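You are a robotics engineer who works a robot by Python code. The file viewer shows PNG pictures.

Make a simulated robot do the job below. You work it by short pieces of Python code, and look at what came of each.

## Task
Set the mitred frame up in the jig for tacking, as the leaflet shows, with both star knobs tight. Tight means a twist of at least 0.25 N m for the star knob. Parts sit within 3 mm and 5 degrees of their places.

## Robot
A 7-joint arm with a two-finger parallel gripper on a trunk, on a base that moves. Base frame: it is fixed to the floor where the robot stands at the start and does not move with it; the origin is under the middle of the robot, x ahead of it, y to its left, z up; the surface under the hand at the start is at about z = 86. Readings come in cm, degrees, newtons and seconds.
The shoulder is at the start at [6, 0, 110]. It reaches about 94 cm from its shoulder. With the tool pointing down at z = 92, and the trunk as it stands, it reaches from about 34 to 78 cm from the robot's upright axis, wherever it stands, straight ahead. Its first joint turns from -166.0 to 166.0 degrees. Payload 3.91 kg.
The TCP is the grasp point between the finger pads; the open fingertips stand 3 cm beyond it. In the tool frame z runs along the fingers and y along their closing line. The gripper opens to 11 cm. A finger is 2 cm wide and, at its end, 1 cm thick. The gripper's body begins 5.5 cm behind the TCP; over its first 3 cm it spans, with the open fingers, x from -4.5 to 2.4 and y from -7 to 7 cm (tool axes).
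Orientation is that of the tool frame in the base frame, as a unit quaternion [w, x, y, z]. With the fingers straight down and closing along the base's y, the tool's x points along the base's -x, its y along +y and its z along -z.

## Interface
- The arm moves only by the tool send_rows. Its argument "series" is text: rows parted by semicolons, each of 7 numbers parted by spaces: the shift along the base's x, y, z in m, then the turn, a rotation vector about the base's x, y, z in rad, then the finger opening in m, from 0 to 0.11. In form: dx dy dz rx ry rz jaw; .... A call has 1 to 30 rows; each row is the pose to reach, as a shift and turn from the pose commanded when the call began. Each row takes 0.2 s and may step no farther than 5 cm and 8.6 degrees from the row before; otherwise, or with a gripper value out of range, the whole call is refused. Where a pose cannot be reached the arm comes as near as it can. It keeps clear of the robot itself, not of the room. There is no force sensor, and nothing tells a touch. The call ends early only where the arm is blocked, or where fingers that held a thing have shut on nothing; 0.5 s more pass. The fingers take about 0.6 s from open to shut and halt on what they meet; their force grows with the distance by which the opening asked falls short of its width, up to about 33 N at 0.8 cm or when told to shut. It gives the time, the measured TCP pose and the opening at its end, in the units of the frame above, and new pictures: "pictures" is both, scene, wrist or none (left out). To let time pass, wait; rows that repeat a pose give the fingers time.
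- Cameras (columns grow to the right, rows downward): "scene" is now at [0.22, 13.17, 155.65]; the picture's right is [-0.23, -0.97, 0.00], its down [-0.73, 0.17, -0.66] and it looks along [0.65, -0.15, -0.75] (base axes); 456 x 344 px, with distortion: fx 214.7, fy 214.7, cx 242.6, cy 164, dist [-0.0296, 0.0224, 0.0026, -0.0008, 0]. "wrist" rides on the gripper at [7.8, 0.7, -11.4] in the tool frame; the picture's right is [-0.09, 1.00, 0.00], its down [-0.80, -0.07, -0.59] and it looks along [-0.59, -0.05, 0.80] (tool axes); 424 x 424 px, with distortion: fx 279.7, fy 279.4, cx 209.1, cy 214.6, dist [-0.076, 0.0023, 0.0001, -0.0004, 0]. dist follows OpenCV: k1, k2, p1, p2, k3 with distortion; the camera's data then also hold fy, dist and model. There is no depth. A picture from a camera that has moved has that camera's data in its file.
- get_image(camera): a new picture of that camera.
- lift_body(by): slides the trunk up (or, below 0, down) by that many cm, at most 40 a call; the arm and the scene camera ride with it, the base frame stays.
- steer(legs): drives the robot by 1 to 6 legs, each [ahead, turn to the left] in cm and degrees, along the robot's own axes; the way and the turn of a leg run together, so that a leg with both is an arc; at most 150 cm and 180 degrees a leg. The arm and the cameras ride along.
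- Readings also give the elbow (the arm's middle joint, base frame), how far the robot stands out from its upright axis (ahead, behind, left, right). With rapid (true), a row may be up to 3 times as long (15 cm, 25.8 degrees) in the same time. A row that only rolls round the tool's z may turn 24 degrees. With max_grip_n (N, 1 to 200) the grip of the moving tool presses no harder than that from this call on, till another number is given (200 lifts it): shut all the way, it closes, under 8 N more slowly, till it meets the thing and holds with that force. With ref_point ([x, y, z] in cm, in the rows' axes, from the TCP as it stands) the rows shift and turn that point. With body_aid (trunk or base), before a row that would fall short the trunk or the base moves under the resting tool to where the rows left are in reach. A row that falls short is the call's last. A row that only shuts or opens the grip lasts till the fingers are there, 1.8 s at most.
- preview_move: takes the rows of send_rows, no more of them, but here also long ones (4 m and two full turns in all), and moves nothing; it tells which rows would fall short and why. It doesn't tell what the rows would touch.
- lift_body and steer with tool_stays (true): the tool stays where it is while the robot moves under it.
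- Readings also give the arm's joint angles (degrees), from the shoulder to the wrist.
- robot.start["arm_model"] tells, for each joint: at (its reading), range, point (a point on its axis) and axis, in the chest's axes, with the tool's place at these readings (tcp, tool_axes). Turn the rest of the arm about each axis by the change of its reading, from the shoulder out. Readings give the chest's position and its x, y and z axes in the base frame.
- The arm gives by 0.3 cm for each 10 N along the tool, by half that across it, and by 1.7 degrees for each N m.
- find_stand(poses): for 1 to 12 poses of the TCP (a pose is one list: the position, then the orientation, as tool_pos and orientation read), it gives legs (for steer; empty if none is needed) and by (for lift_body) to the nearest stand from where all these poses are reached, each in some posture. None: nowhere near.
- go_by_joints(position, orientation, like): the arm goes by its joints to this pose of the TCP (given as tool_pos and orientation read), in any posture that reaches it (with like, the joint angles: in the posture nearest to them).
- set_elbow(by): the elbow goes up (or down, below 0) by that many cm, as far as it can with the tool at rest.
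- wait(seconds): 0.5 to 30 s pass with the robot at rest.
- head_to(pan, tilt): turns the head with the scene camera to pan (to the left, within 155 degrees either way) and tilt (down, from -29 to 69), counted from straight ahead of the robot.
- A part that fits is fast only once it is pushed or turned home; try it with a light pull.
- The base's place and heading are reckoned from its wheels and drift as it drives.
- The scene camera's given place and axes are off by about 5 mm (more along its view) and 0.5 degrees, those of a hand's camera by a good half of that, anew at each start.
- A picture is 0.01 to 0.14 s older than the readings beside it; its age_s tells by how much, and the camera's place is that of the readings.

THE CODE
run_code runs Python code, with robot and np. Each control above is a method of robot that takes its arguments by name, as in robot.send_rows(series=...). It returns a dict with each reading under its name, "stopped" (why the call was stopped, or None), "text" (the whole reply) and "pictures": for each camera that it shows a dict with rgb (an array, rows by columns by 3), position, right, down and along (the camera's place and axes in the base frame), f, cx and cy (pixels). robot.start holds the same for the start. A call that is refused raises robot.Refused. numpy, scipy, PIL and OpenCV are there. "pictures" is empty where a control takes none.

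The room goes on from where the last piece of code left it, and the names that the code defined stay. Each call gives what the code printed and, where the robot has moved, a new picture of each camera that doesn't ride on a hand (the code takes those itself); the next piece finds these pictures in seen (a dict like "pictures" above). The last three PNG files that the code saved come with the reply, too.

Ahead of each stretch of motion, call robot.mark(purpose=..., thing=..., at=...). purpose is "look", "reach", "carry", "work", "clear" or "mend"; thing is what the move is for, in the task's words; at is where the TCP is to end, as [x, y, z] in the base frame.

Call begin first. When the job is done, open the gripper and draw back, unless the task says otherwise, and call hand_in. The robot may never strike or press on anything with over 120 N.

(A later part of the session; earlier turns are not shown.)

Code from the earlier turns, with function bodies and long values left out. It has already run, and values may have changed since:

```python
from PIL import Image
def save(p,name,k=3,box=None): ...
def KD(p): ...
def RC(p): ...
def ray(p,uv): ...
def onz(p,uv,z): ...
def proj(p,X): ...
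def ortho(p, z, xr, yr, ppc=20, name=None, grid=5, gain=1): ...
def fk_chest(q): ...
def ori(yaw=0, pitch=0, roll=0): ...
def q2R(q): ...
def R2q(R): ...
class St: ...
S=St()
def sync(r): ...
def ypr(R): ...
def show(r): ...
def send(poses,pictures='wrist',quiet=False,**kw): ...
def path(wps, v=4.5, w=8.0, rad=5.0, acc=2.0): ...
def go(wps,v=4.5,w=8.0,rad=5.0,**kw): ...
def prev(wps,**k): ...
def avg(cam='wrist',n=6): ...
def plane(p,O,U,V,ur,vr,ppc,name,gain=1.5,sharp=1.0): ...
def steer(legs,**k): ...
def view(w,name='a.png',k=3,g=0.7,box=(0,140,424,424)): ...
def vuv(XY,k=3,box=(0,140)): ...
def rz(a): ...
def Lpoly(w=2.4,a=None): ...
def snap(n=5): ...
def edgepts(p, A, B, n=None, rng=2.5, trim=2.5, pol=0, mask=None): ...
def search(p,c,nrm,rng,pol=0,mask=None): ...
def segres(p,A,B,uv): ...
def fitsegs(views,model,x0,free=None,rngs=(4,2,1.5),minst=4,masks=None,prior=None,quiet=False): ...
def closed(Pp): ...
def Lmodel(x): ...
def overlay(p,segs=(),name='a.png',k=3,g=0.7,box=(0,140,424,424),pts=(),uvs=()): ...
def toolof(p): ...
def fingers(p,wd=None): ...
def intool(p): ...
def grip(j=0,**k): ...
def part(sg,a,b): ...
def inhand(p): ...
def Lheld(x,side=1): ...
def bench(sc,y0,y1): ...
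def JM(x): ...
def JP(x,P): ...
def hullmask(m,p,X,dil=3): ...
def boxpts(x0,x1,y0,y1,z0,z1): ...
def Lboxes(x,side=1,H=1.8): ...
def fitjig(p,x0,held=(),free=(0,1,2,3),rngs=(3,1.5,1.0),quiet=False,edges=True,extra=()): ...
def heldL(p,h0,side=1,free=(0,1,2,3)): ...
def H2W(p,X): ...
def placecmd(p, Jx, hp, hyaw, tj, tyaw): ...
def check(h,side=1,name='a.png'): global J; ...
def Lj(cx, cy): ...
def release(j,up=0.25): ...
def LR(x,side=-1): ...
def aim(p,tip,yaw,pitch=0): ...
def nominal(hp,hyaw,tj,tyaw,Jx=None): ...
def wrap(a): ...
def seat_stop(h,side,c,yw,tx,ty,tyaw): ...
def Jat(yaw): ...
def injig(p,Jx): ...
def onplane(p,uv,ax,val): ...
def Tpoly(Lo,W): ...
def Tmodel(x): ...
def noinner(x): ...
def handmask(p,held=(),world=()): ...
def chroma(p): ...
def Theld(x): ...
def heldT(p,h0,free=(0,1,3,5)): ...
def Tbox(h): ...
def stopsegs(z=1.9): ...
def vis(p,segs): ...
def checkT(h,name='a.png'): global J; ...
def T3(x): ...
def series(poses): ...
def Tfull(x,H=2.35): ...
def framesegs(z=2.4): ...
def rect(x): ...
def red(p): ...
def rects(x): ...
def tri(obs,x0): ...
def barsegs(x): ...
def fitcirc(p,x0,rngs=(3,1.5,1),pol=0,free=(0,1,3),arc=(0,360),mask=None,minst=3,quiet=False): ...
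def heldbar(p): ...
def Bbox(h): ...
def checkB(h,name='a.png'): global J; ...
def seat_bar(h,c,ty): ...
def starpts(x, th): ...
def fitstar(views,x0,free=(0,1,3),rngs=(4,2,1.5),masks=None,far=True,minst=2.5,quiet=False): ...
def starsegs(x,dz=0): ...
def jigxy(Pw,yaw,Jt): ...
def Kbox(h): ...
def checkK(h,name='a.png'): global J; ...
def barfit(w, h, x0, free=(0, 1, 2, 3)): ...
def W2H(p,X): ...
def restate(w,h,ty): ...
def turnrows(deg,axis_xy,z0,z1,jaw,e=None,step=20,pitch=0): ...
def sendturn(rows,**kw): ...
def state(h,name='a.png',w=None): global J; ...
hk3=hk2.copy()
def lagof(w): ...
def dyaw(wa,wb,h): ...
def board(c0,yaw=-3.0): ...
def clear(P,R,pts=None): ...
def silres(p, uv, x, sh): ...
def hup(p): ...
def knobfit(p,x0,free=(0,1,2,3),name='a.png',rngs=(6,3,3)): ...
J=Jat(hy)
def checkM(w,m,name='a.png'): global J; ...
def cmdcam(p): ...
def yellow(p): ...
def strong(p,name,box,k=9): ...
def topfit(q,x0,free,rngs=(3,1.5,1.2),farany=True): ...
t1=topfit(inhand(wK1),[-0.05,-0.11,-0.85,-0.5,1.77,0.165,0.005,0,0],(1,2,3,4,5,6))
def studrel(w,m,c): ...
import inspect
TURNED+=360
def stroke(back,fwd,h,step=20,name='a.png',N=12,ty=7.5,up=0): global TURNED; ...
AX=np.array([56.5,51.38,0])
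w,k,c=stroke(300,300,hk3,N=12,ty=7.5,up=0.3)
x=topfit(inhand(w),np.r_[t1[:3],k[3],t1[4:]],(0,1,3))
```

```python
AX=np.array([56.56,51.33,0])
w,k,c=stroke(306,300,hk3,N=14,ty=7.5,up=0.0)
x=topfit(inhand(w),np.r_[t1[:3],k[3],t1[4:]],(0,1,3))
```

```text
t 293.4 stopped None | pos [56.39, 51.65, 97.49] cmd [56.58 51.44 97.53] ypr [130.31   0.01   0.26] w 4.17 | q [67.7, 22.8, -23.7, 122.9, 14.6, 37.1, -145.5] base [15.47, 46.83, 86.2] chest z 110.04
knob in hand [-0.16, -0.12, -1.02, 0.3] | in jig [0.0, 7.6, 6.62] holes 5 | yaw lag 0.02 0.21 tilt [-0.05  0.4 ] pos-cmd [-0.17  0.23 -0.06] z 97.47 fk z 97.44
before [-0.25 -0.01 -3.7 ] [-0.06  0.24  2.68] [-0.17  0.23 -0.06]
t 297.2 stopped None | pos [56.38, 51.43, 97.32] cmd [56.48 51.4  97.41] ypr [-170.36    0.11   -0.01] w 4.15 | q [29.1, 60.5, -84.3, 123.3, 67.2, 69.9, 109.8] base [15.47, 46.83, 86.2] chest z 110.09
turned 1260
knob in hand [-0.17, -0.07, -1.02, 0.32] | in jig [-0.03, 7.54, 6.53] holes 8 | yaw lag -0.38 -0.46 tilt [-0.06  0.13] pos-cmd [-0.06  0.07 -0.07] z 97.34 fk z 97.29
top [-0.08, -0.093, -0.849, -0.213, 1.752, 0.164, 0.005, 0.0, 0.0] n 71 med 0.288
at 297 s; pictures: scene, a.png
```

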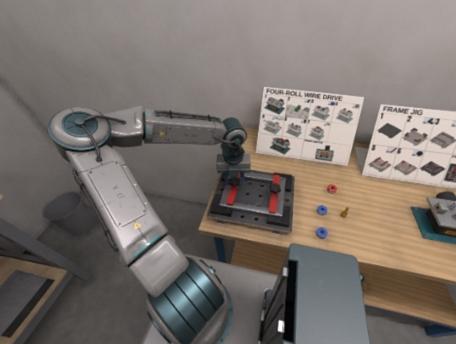

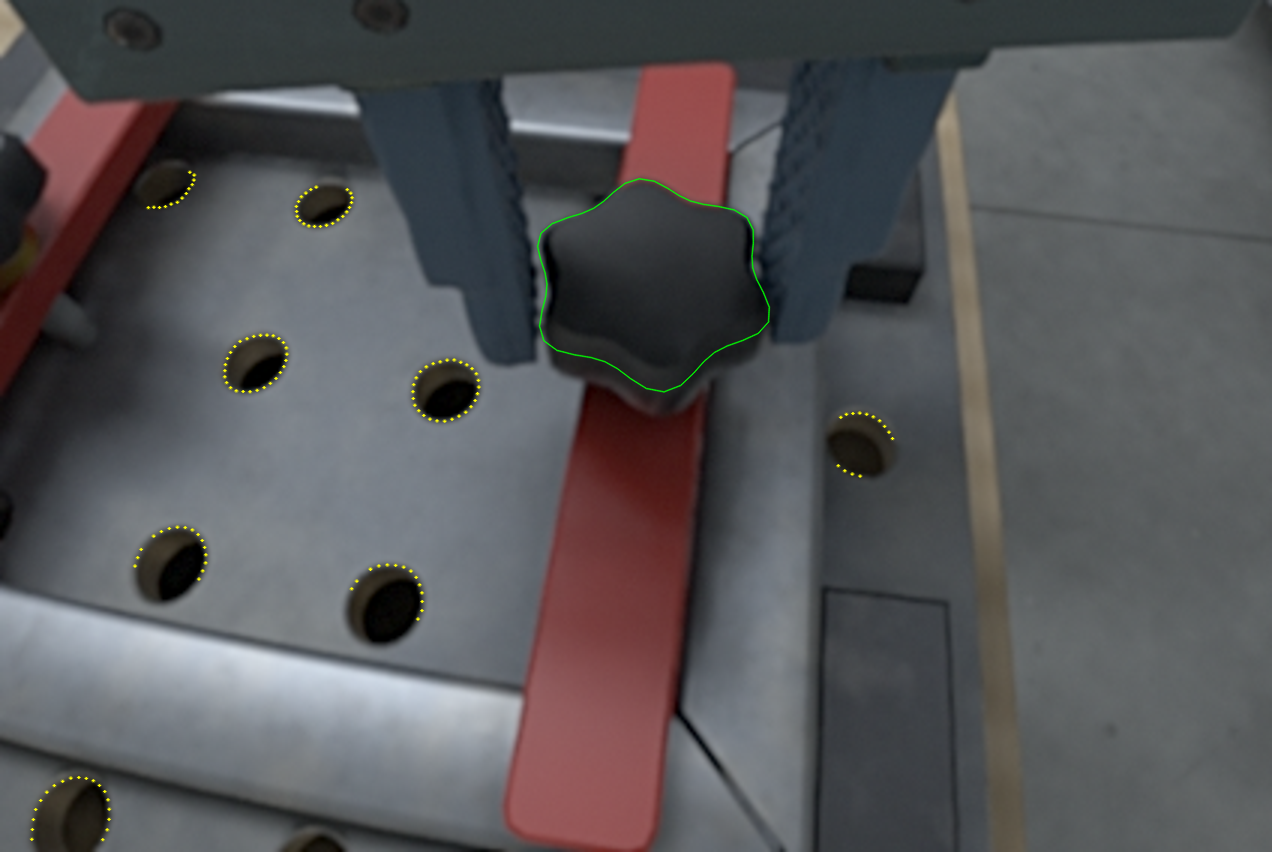

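```python
w,k,c=stroke(300,180,hk3,N=12,ty=7.5,up=0.0)
if abs(k[3])<8:
    r=sendturn(turnrows(-120,AX,S.P[2],S.P[2]-0.145/3,0)); TURNED+=120; print('turned',TURNED)
    w,k,c=state(hk3,'b.png')
```

```text
t 302.3 stopped None | pos [56.43, 51.42, 97.33] cmd [56.58 51.44 97.41] ypr [130.1    0.06   0.15] w 4.15 | q [67.7, 23.0, -24.0, 122.9, 15.2, 37.0, -146.0] base [15.46, 46.83, 86.2] chest z 110.07
knob in hand [-0.12, -0.11, -1.02, -0.09] | in jig [0.01, 7.54, 6.46] holes 5 | yaw lag -0.08 -0.00 tilt [0.06 0.19] pos-cmd [-0.06  0.02 -0.13] z 97.28 fk z 97.34
before [-0.18  0.   -3.6 ] [-0.    0.2   2.58] [-0.06  0.02 -0.13]
t 304.9 stopped None | pos [56.63, 51.5, 97.34] cmd [56.54 51.22 97.34] ypr [-50.16   0.06   0.15] w 4.15 | q [35.9, 40.6, -66.9, 123.1, 50.6, 51.0, 2.5] base [15.46, 46.83, 86.2] chest z 110.04
turned 1440
knob in hand [-0.12, -0.08, -1.02, 1.15] | in jig [-0.04, 7.48, 6.47] holes 7 | yaw lag -0.28 -0.26 tilt [0.05 0.28] pos-cmd [ 0.06  0.22 -0.01] z 97.33 fk z 97.28
t 306.8 stopped None | pos [56.52, 51.34, 97.26] cmd [56.48 51.4  97.29] ypr [-169.45    0.1    -0.12] w 4.15 | q [29.2, 60.0, -83.9, 123.2, 66.9, 69.6, 109.2] base [15.46, 46.82, 86.2] chest z 110.04
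turned 1560
knob in hand [-0.19, -0.08, -1.02, 21.05] | in jig [-0.0, 7.52, 6.49] holes 8 | yaw lag 0.40 0.45 tilt [-0.04 -0.09] pos-cmd [-0.02 -0.02 -0.01] z 97.28 fk z 97.29
at 307 s; pictures: scene, a.png, b.png
```

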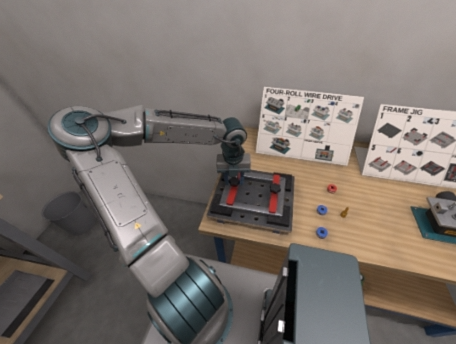

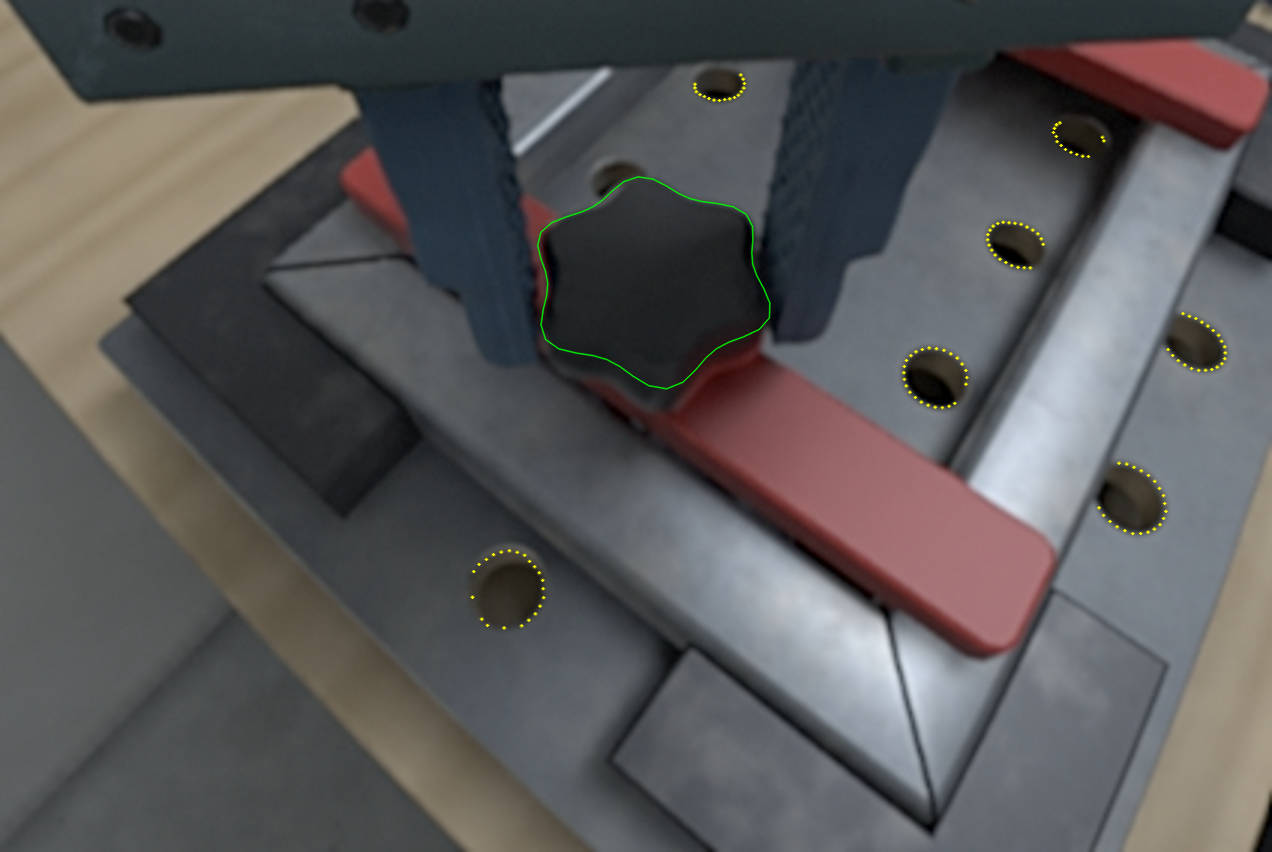

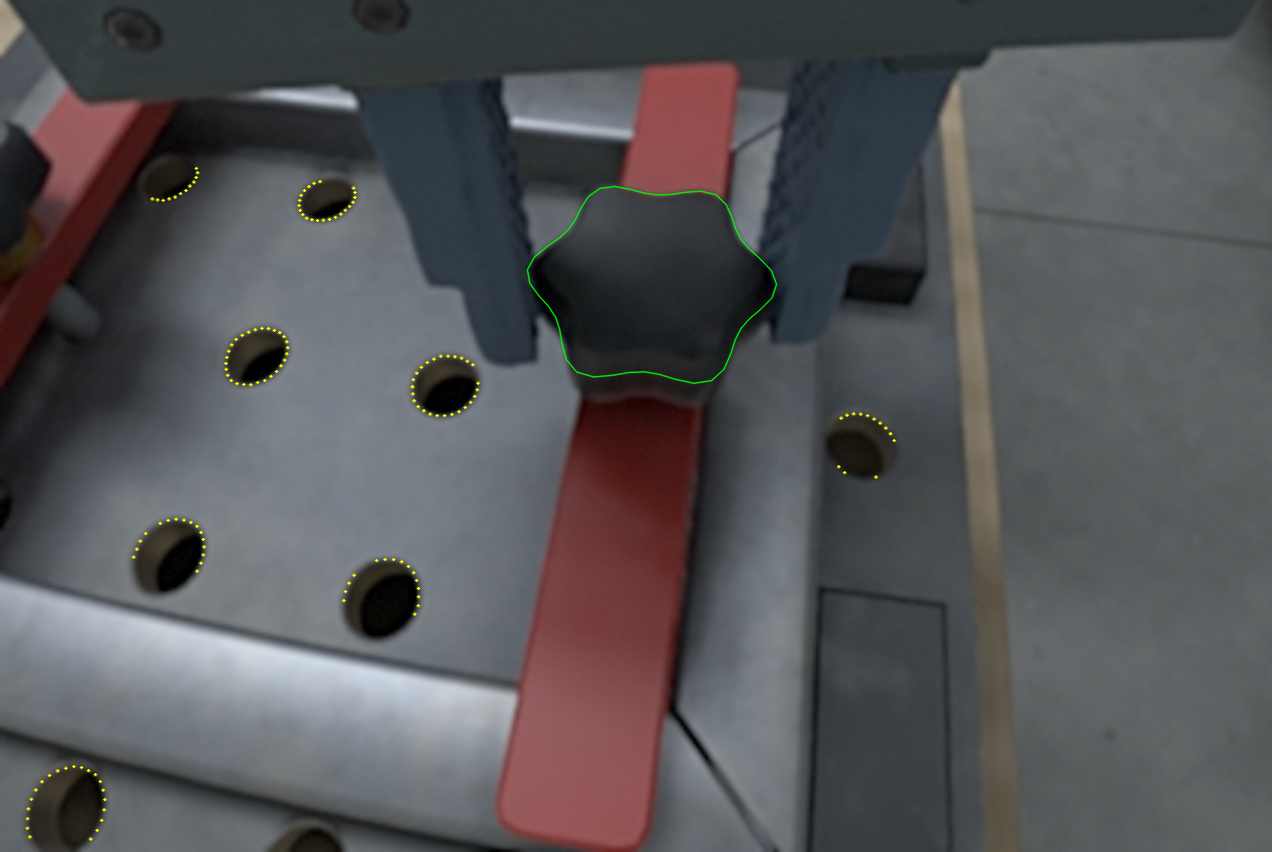

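```python
w0=w
r=sendturn([(S.P,S.R,0)]+turnrows(-15,AX,S.P[2],S.P[2],0,step=5),max_grip_n=200)
wa,k,c=state(hk3)
print('lag',lagof(wa)); dyaw(w0,wa,hk3)
```

```text
t 308.2 stopped None | pos [56.51, 51.37, 97.25] cmd [56.5  51.42 97.29] ypr [175.99  -0.     0.11] w 4.11 | q [28.7, 62.2, -85.5, 123.3, 68.2, 71.4, 123.0] base [15.46, 46.83, 86.2] chest z 109.91
knob in hand [-0.19, -0.1, -1.02, 27.66] | in jig [0.07, 7.56, 6.54] holes 7 | yaw lag 0.87 0.89 tilt [-0.01  0.26] pos-cmd [-0.02  0.07 -0.  ] z 97.29 fk z 97.32
lag 0.8775874202170542
hand moved: yaw, xyz [0.01, 0.019, 0.03, 0.026]
at 308 s; pictures: scene, a.png
```

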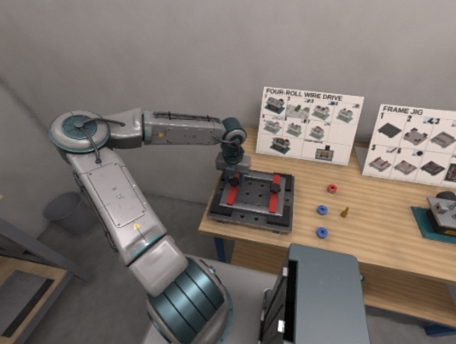

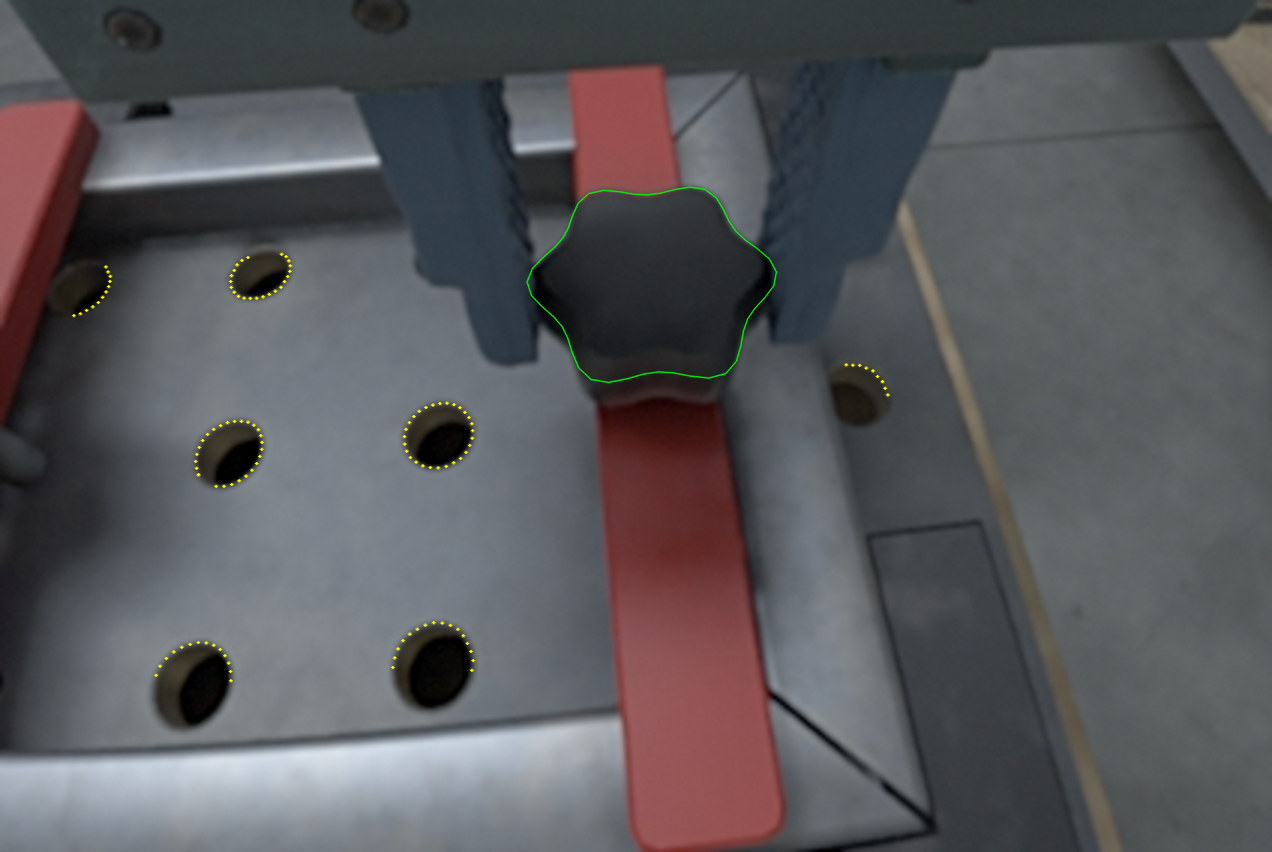

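```python
robot.mark(purpose='clear',thing='star knob',at=[52,49,113])
r=grip(5.6)
wb,k,c=state(hk3)
print('lag',lagof(wb)); dyaw(wa,wb,hk3)
```

```text
t 308.8 stopped None | pos [56.42, 51.53, 97.24] cmd [56.5  51.42 97.29] ypr [175.07   0.    -0.11] w 5.65 | q [28.8, 62.2, -85.4, 123.3, 68.3, 71.7, 123.8] base [15.46, 46.83, 86.2] chest z 109.91
knob in hand [-0.22, -0.01, -1.02, 28.66] | in jig [-0.02, 7.62, 6.46] holes 7 | yaw lag 0.02 -0.03 tilt [ 0.07 -0.07] pos-cmd [-0.15  0.18 -0.03] z 97.26 fk z 97.26
lag -0.006889298141132372
hand moved: yaw, xyz [-0.881, 0.05, -0.127, -0.071]
at 309 s; pictures: scene, a.png
```

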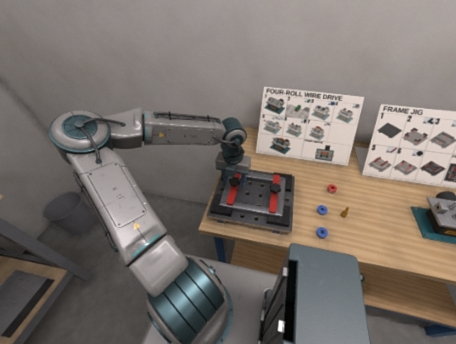

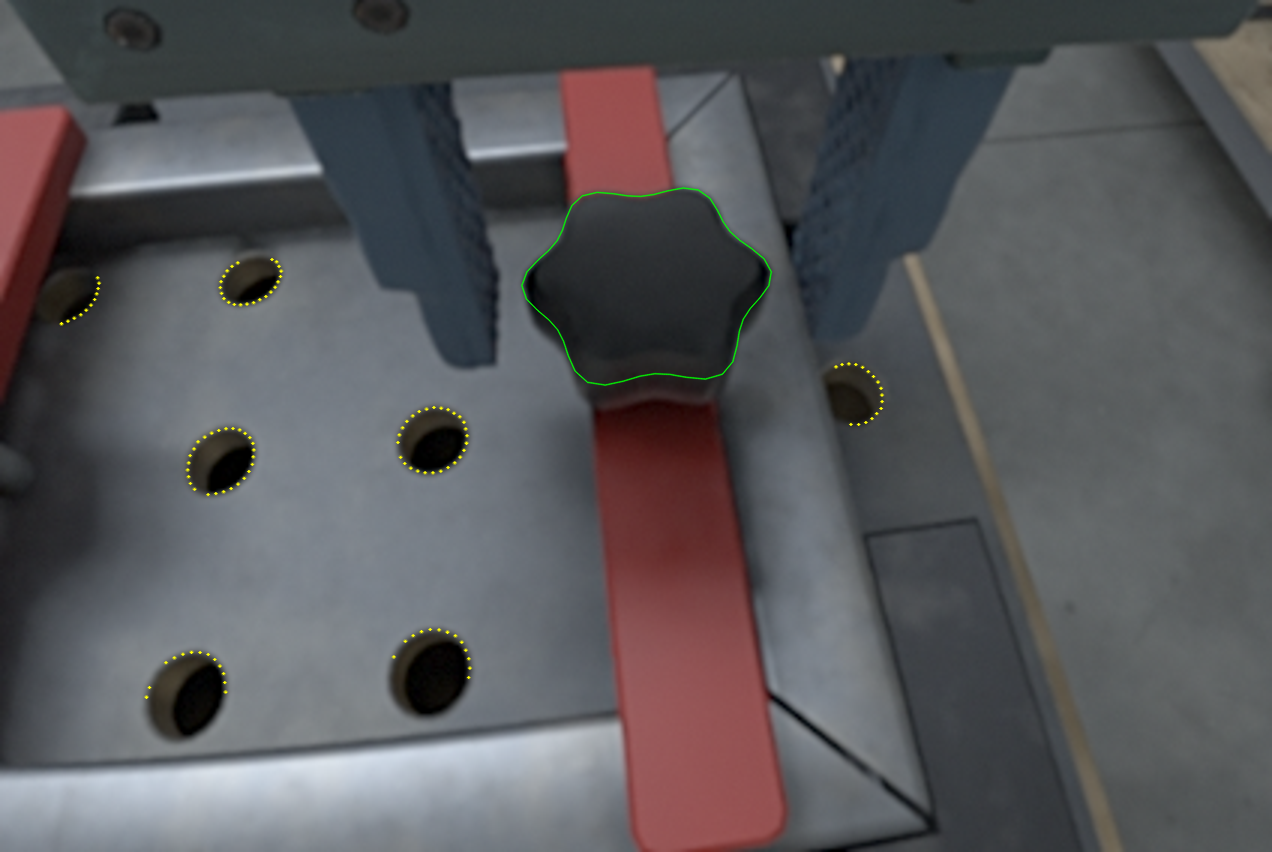

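```python
yaw=ypr(toolof(wb)[1])[0]; Jx=Jat(yaw)
J=fitjig(wb,Jx,Kbox(hk3),free=(0,1,2,3),rngs=(6,3,1.5,1),quiet=True); print(J.round(2))
b=barfit(wb,hk3,np.r_[W2H(wb,JP(Jx,[0,7.5,3.6])),Jx[3]-yaw,16.8,2.38])
print('bar in jig',((H2W(wb,b[:3])-J[:3])@JM(J)).round(2),'yaw',wrap(b[3]+yaw-J[3]))
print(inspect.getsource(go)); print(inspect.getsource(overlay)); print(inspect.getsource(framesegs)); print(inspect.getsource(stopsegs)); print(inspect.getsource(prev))
overlay(injig(wb,J),framesegs()+stopsegs()+rect(np.r_[0,7.5,3.6,0,16.8,2.38])+rect(np.r_[0,-7.5,3.6,0,16.8,2.38]),'a.png')
```

```text
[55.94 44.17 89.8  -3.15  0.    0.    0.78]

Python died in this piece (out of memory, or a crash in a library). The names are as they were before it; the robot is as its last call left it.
at 309 s; pictures: none, as the robot has not moved
```

```python
print(S.P,ypr(S.R),S.jaw)
yaw=ypr(toolof(wb)[1])[0]; Jx=Jat(yaw)
J=fitjig(wb,Jx,Kbox(hk3),free=(0,1,2,3),rngs=(6,3,1.5,1),quiet=True); print(J.round(2))
overlay(injig(wb,J),list(rect(np.r_[0,7.5,3.6,0,16.8,2.38]))+list(rect(np.r_[0,-7.5,3.6,0,16.8,2.38])),'a.png')
```

```text
[56.5  51.42 97.29] [175.1  -0.    0. ] 5.6
[55.94 44.17 89.8  -3.15  0.    0.    0.78]
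at 309 s; pictures: a.png
```

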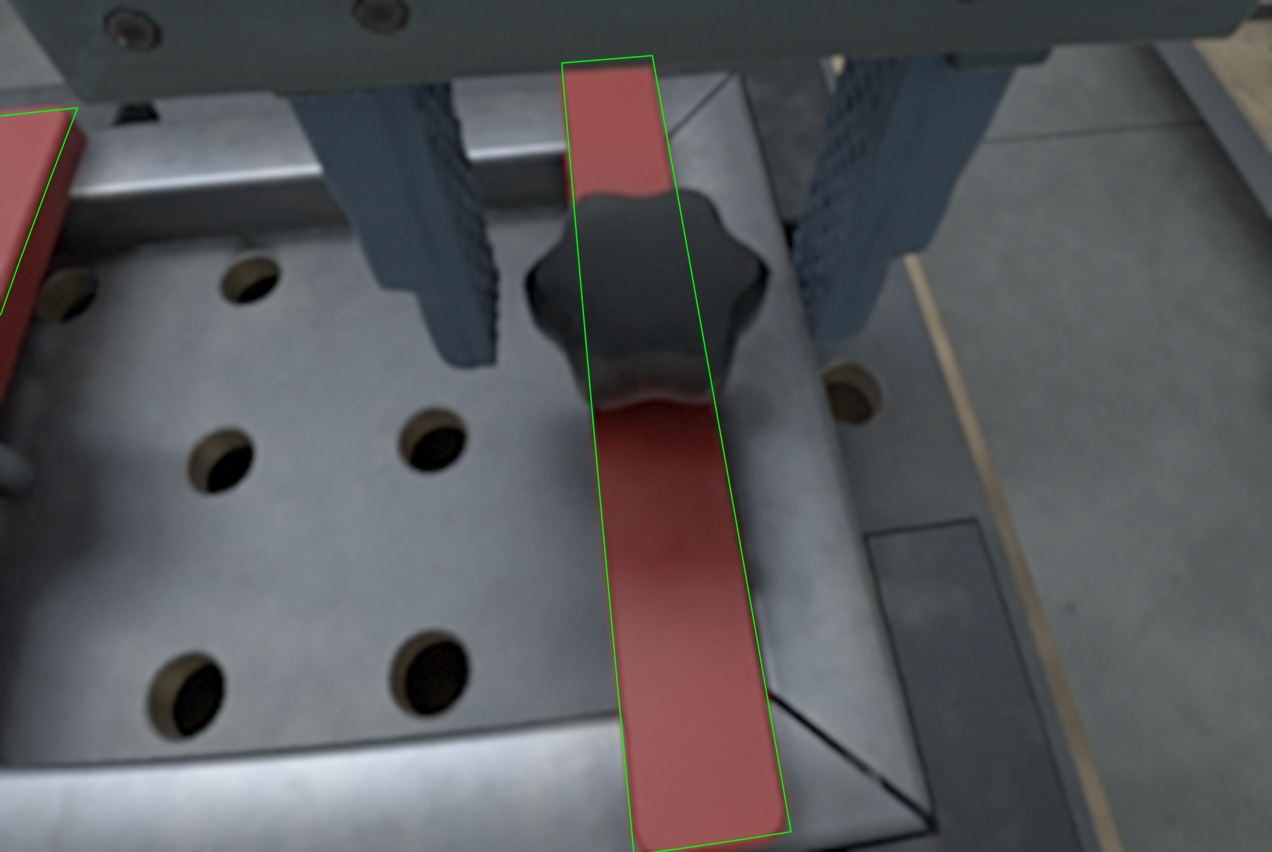

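```python
robot.mark(purpose='clear',thing='star knob',at=[56.5,57,113])
wps=[(np.array([56.5,51.42,103.0]),S.R,6.5),(np.array([56.5,57,113.0]),ori(-93,0),10.5)]
p=path(wps,3.0,8.0,3.0)
for q in p: print(np.round(q[0],2),np.round(ypr(q[1]),1),round(q[2],2))
r=robot.preview_move(series=series(p)); print(r['text'])
```

```text
[56.5  51.42 98.47] [175.1  -0.    0. ] 5.79
[ 56.5   51.43 101.07] [175.3  -0.    0. ] 6.2
[ 56.5   51.64 103.12] [178.7  -0.    0. ] 6.61
[ 56.5   52.07 104.17] [-174.1   -0.     0. ] 6.97
[ 56.5   52.55 105.03] [-166.3   -0.     0. ] 7.31
[ 56.5   53.03 105.89] [-158.4   -0.     0. ] 7.65
[ 56.5   53.51 106.74] [-150.5   -0.     0. ] 8.0
[ 56.5   53.99 107.6 ] [-142.6   -0.     0. ] 8.34
[ 56.5   54.47 108.46] [-134.7   -0.     0. ] 8.68
[ 56.5   54.94 109.31] [-126.9   -0.     0. ] 9.03
[ 56.5   55.42 110.17] [-119.   -0.    0.] 9.37
[ 56.5   55.9  111.03] [-111.1   -0.     0. ] 9.71
[ 56.5   56.38 111.89] [-103.2   -0.     0. ] 10.05
[ 56.5   56.81 112.66] [-96.2  -0.    0. ] 10.36
[ 56.5  57.  113. ] [-93.  -0.   0.] 10.5
every row is in reach
at 309 s; pictures: scene
```

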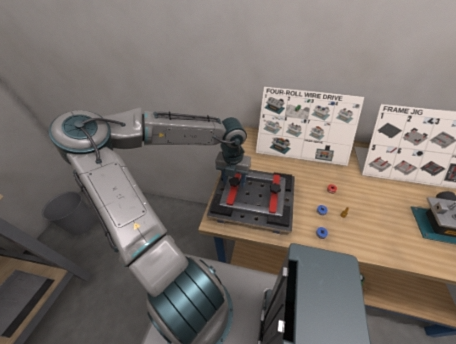

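```python
r=send(p,pictures=None)
wf=snap()
overlay(wf,[],'a.png',box=(0,120,424,424))
s=avg('scene')
src=s['f32'] if 'f32' in s else s['rgb'].astype(np.float32)
im=Image.fromarray(np.clip(src,0,255).astype(np.uint8)).crop((180,70,456,270)); im.resize((im.width*5,im.height*5),Image.BICUBIC).save('b.png')
```

```text
t 312.3 stopped None | pos [56.54, 57.16, 112.84] cmd [ 56.5  57.  113. ] ypr [-92.92  -0.     0.16] w 10.4 | q [13.4, 36.2, -91.2, 112.0, 38.1, 72.9, 61.5] base [15.46, 46.83, 86.2] chest z 109.99
at 312 s; pictures: scene, a.png, b.png
```

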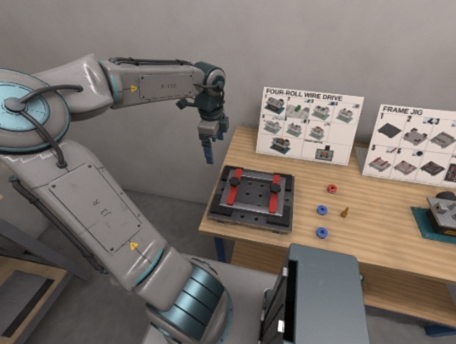

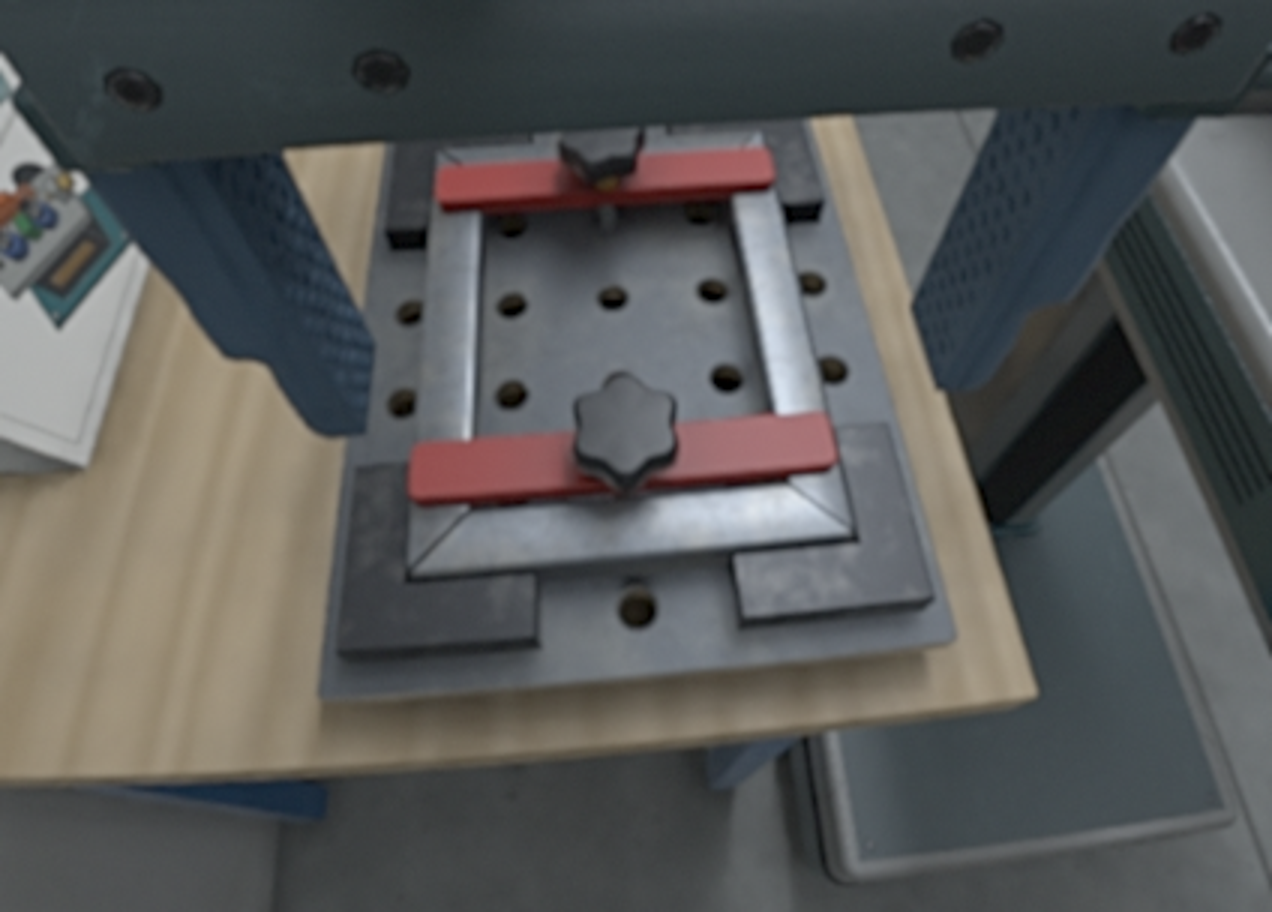

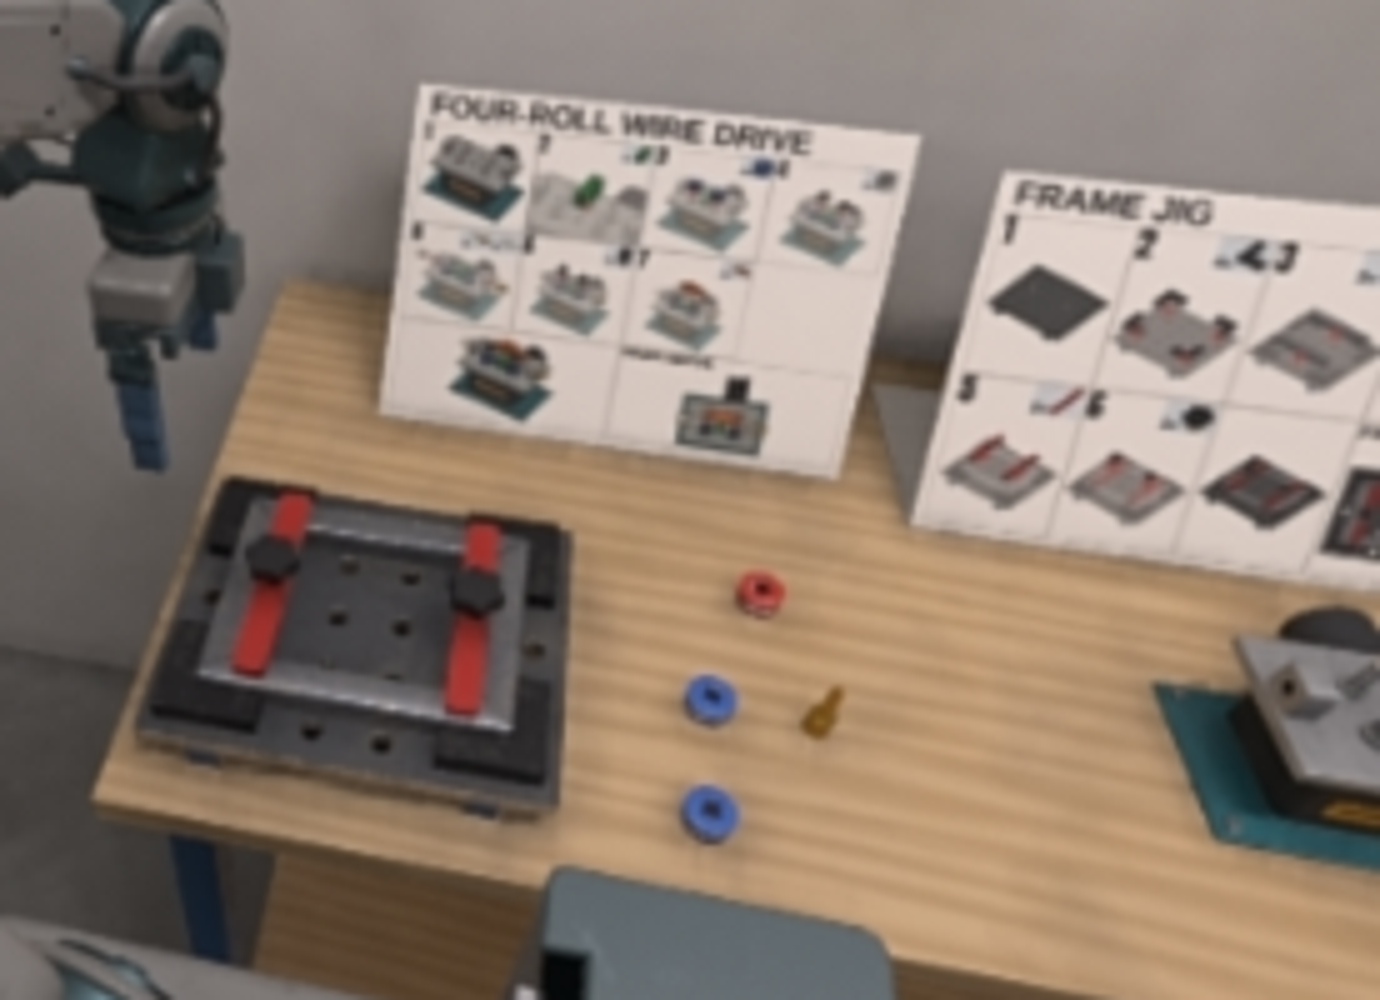

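```python
yaw=ypr(toolof(wf)[1])[0]; Jx=Jat(yaw)
J=fitjig(wf,Jx,[],free=(0,1,2,3),rngs=(6,3,1.5,1),quiet=True); print(J.round(2), len(np.unique(fitjig.hc,axis=0)))
q=injig(wf,J)
ph=(28.66+175.07+3.1+30)%60-30
segs=list(rect(np.r_[0,7.5,3.6,0,16.8,2.38]))+list(rect(np.r_[0,-7.5,3.6,0,16.8,2.38]))+list(stopsegs())+list(framesegs())+list(starsegs(np.r_[0,7.5,6.33,ph,hk3[4:]]))
overlay(q,segs,'a.png',box=(90,140,340,370),k=5)
```

```text
[55.94 43.79 89.81 -3.07  0.    0.    0.78] 13
at 312 s; pictures: a.png
```

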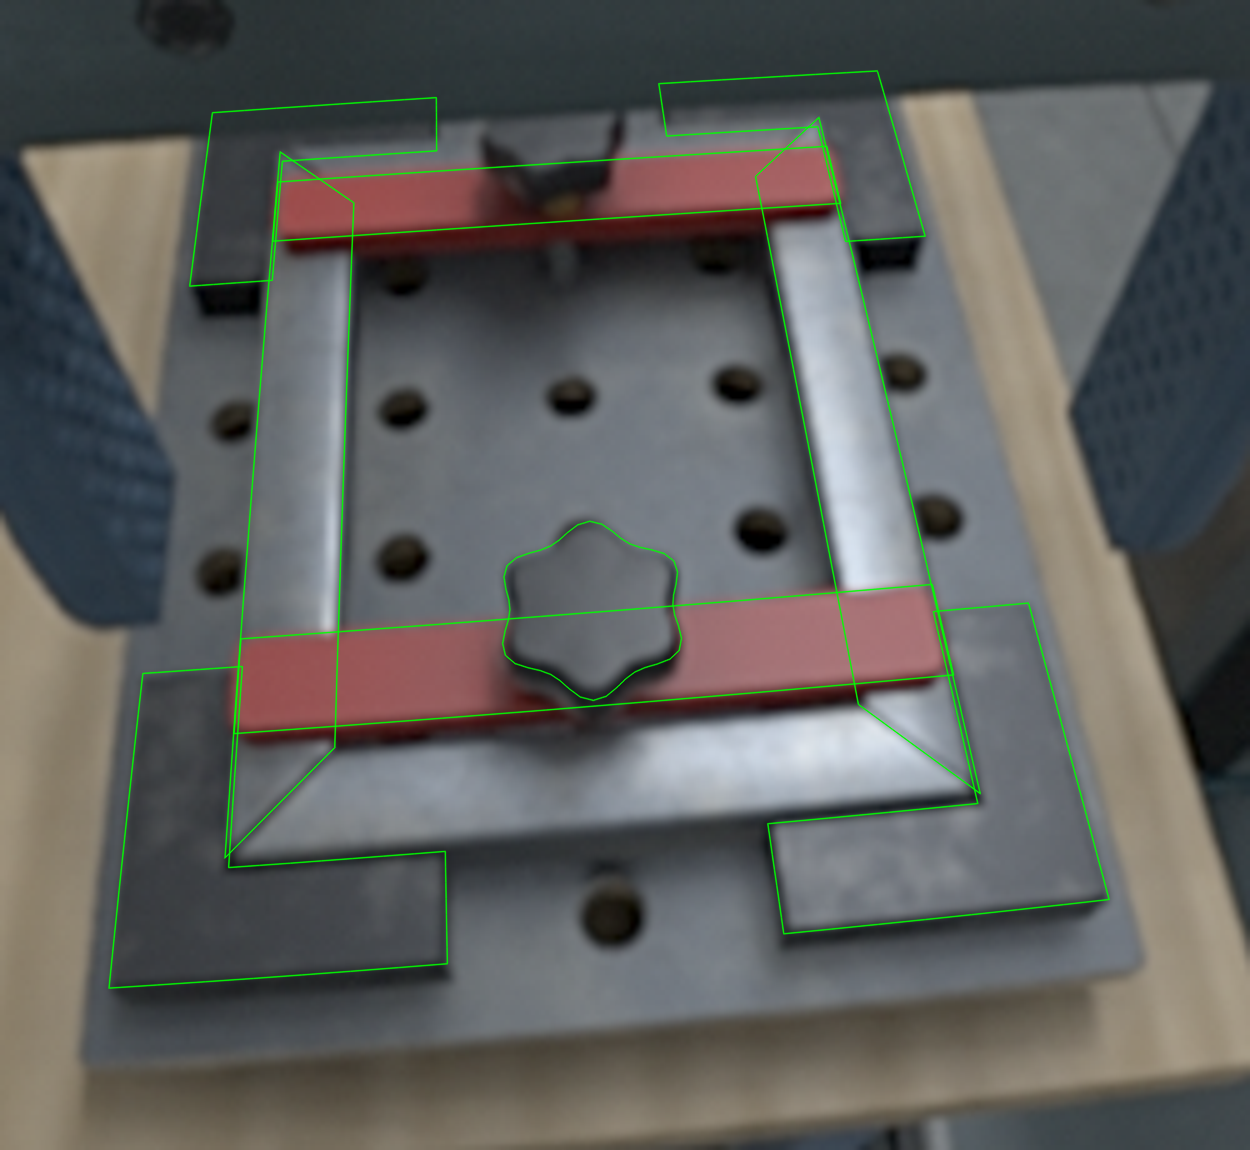

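Request:
hand_in()

```text
Handed in.
```

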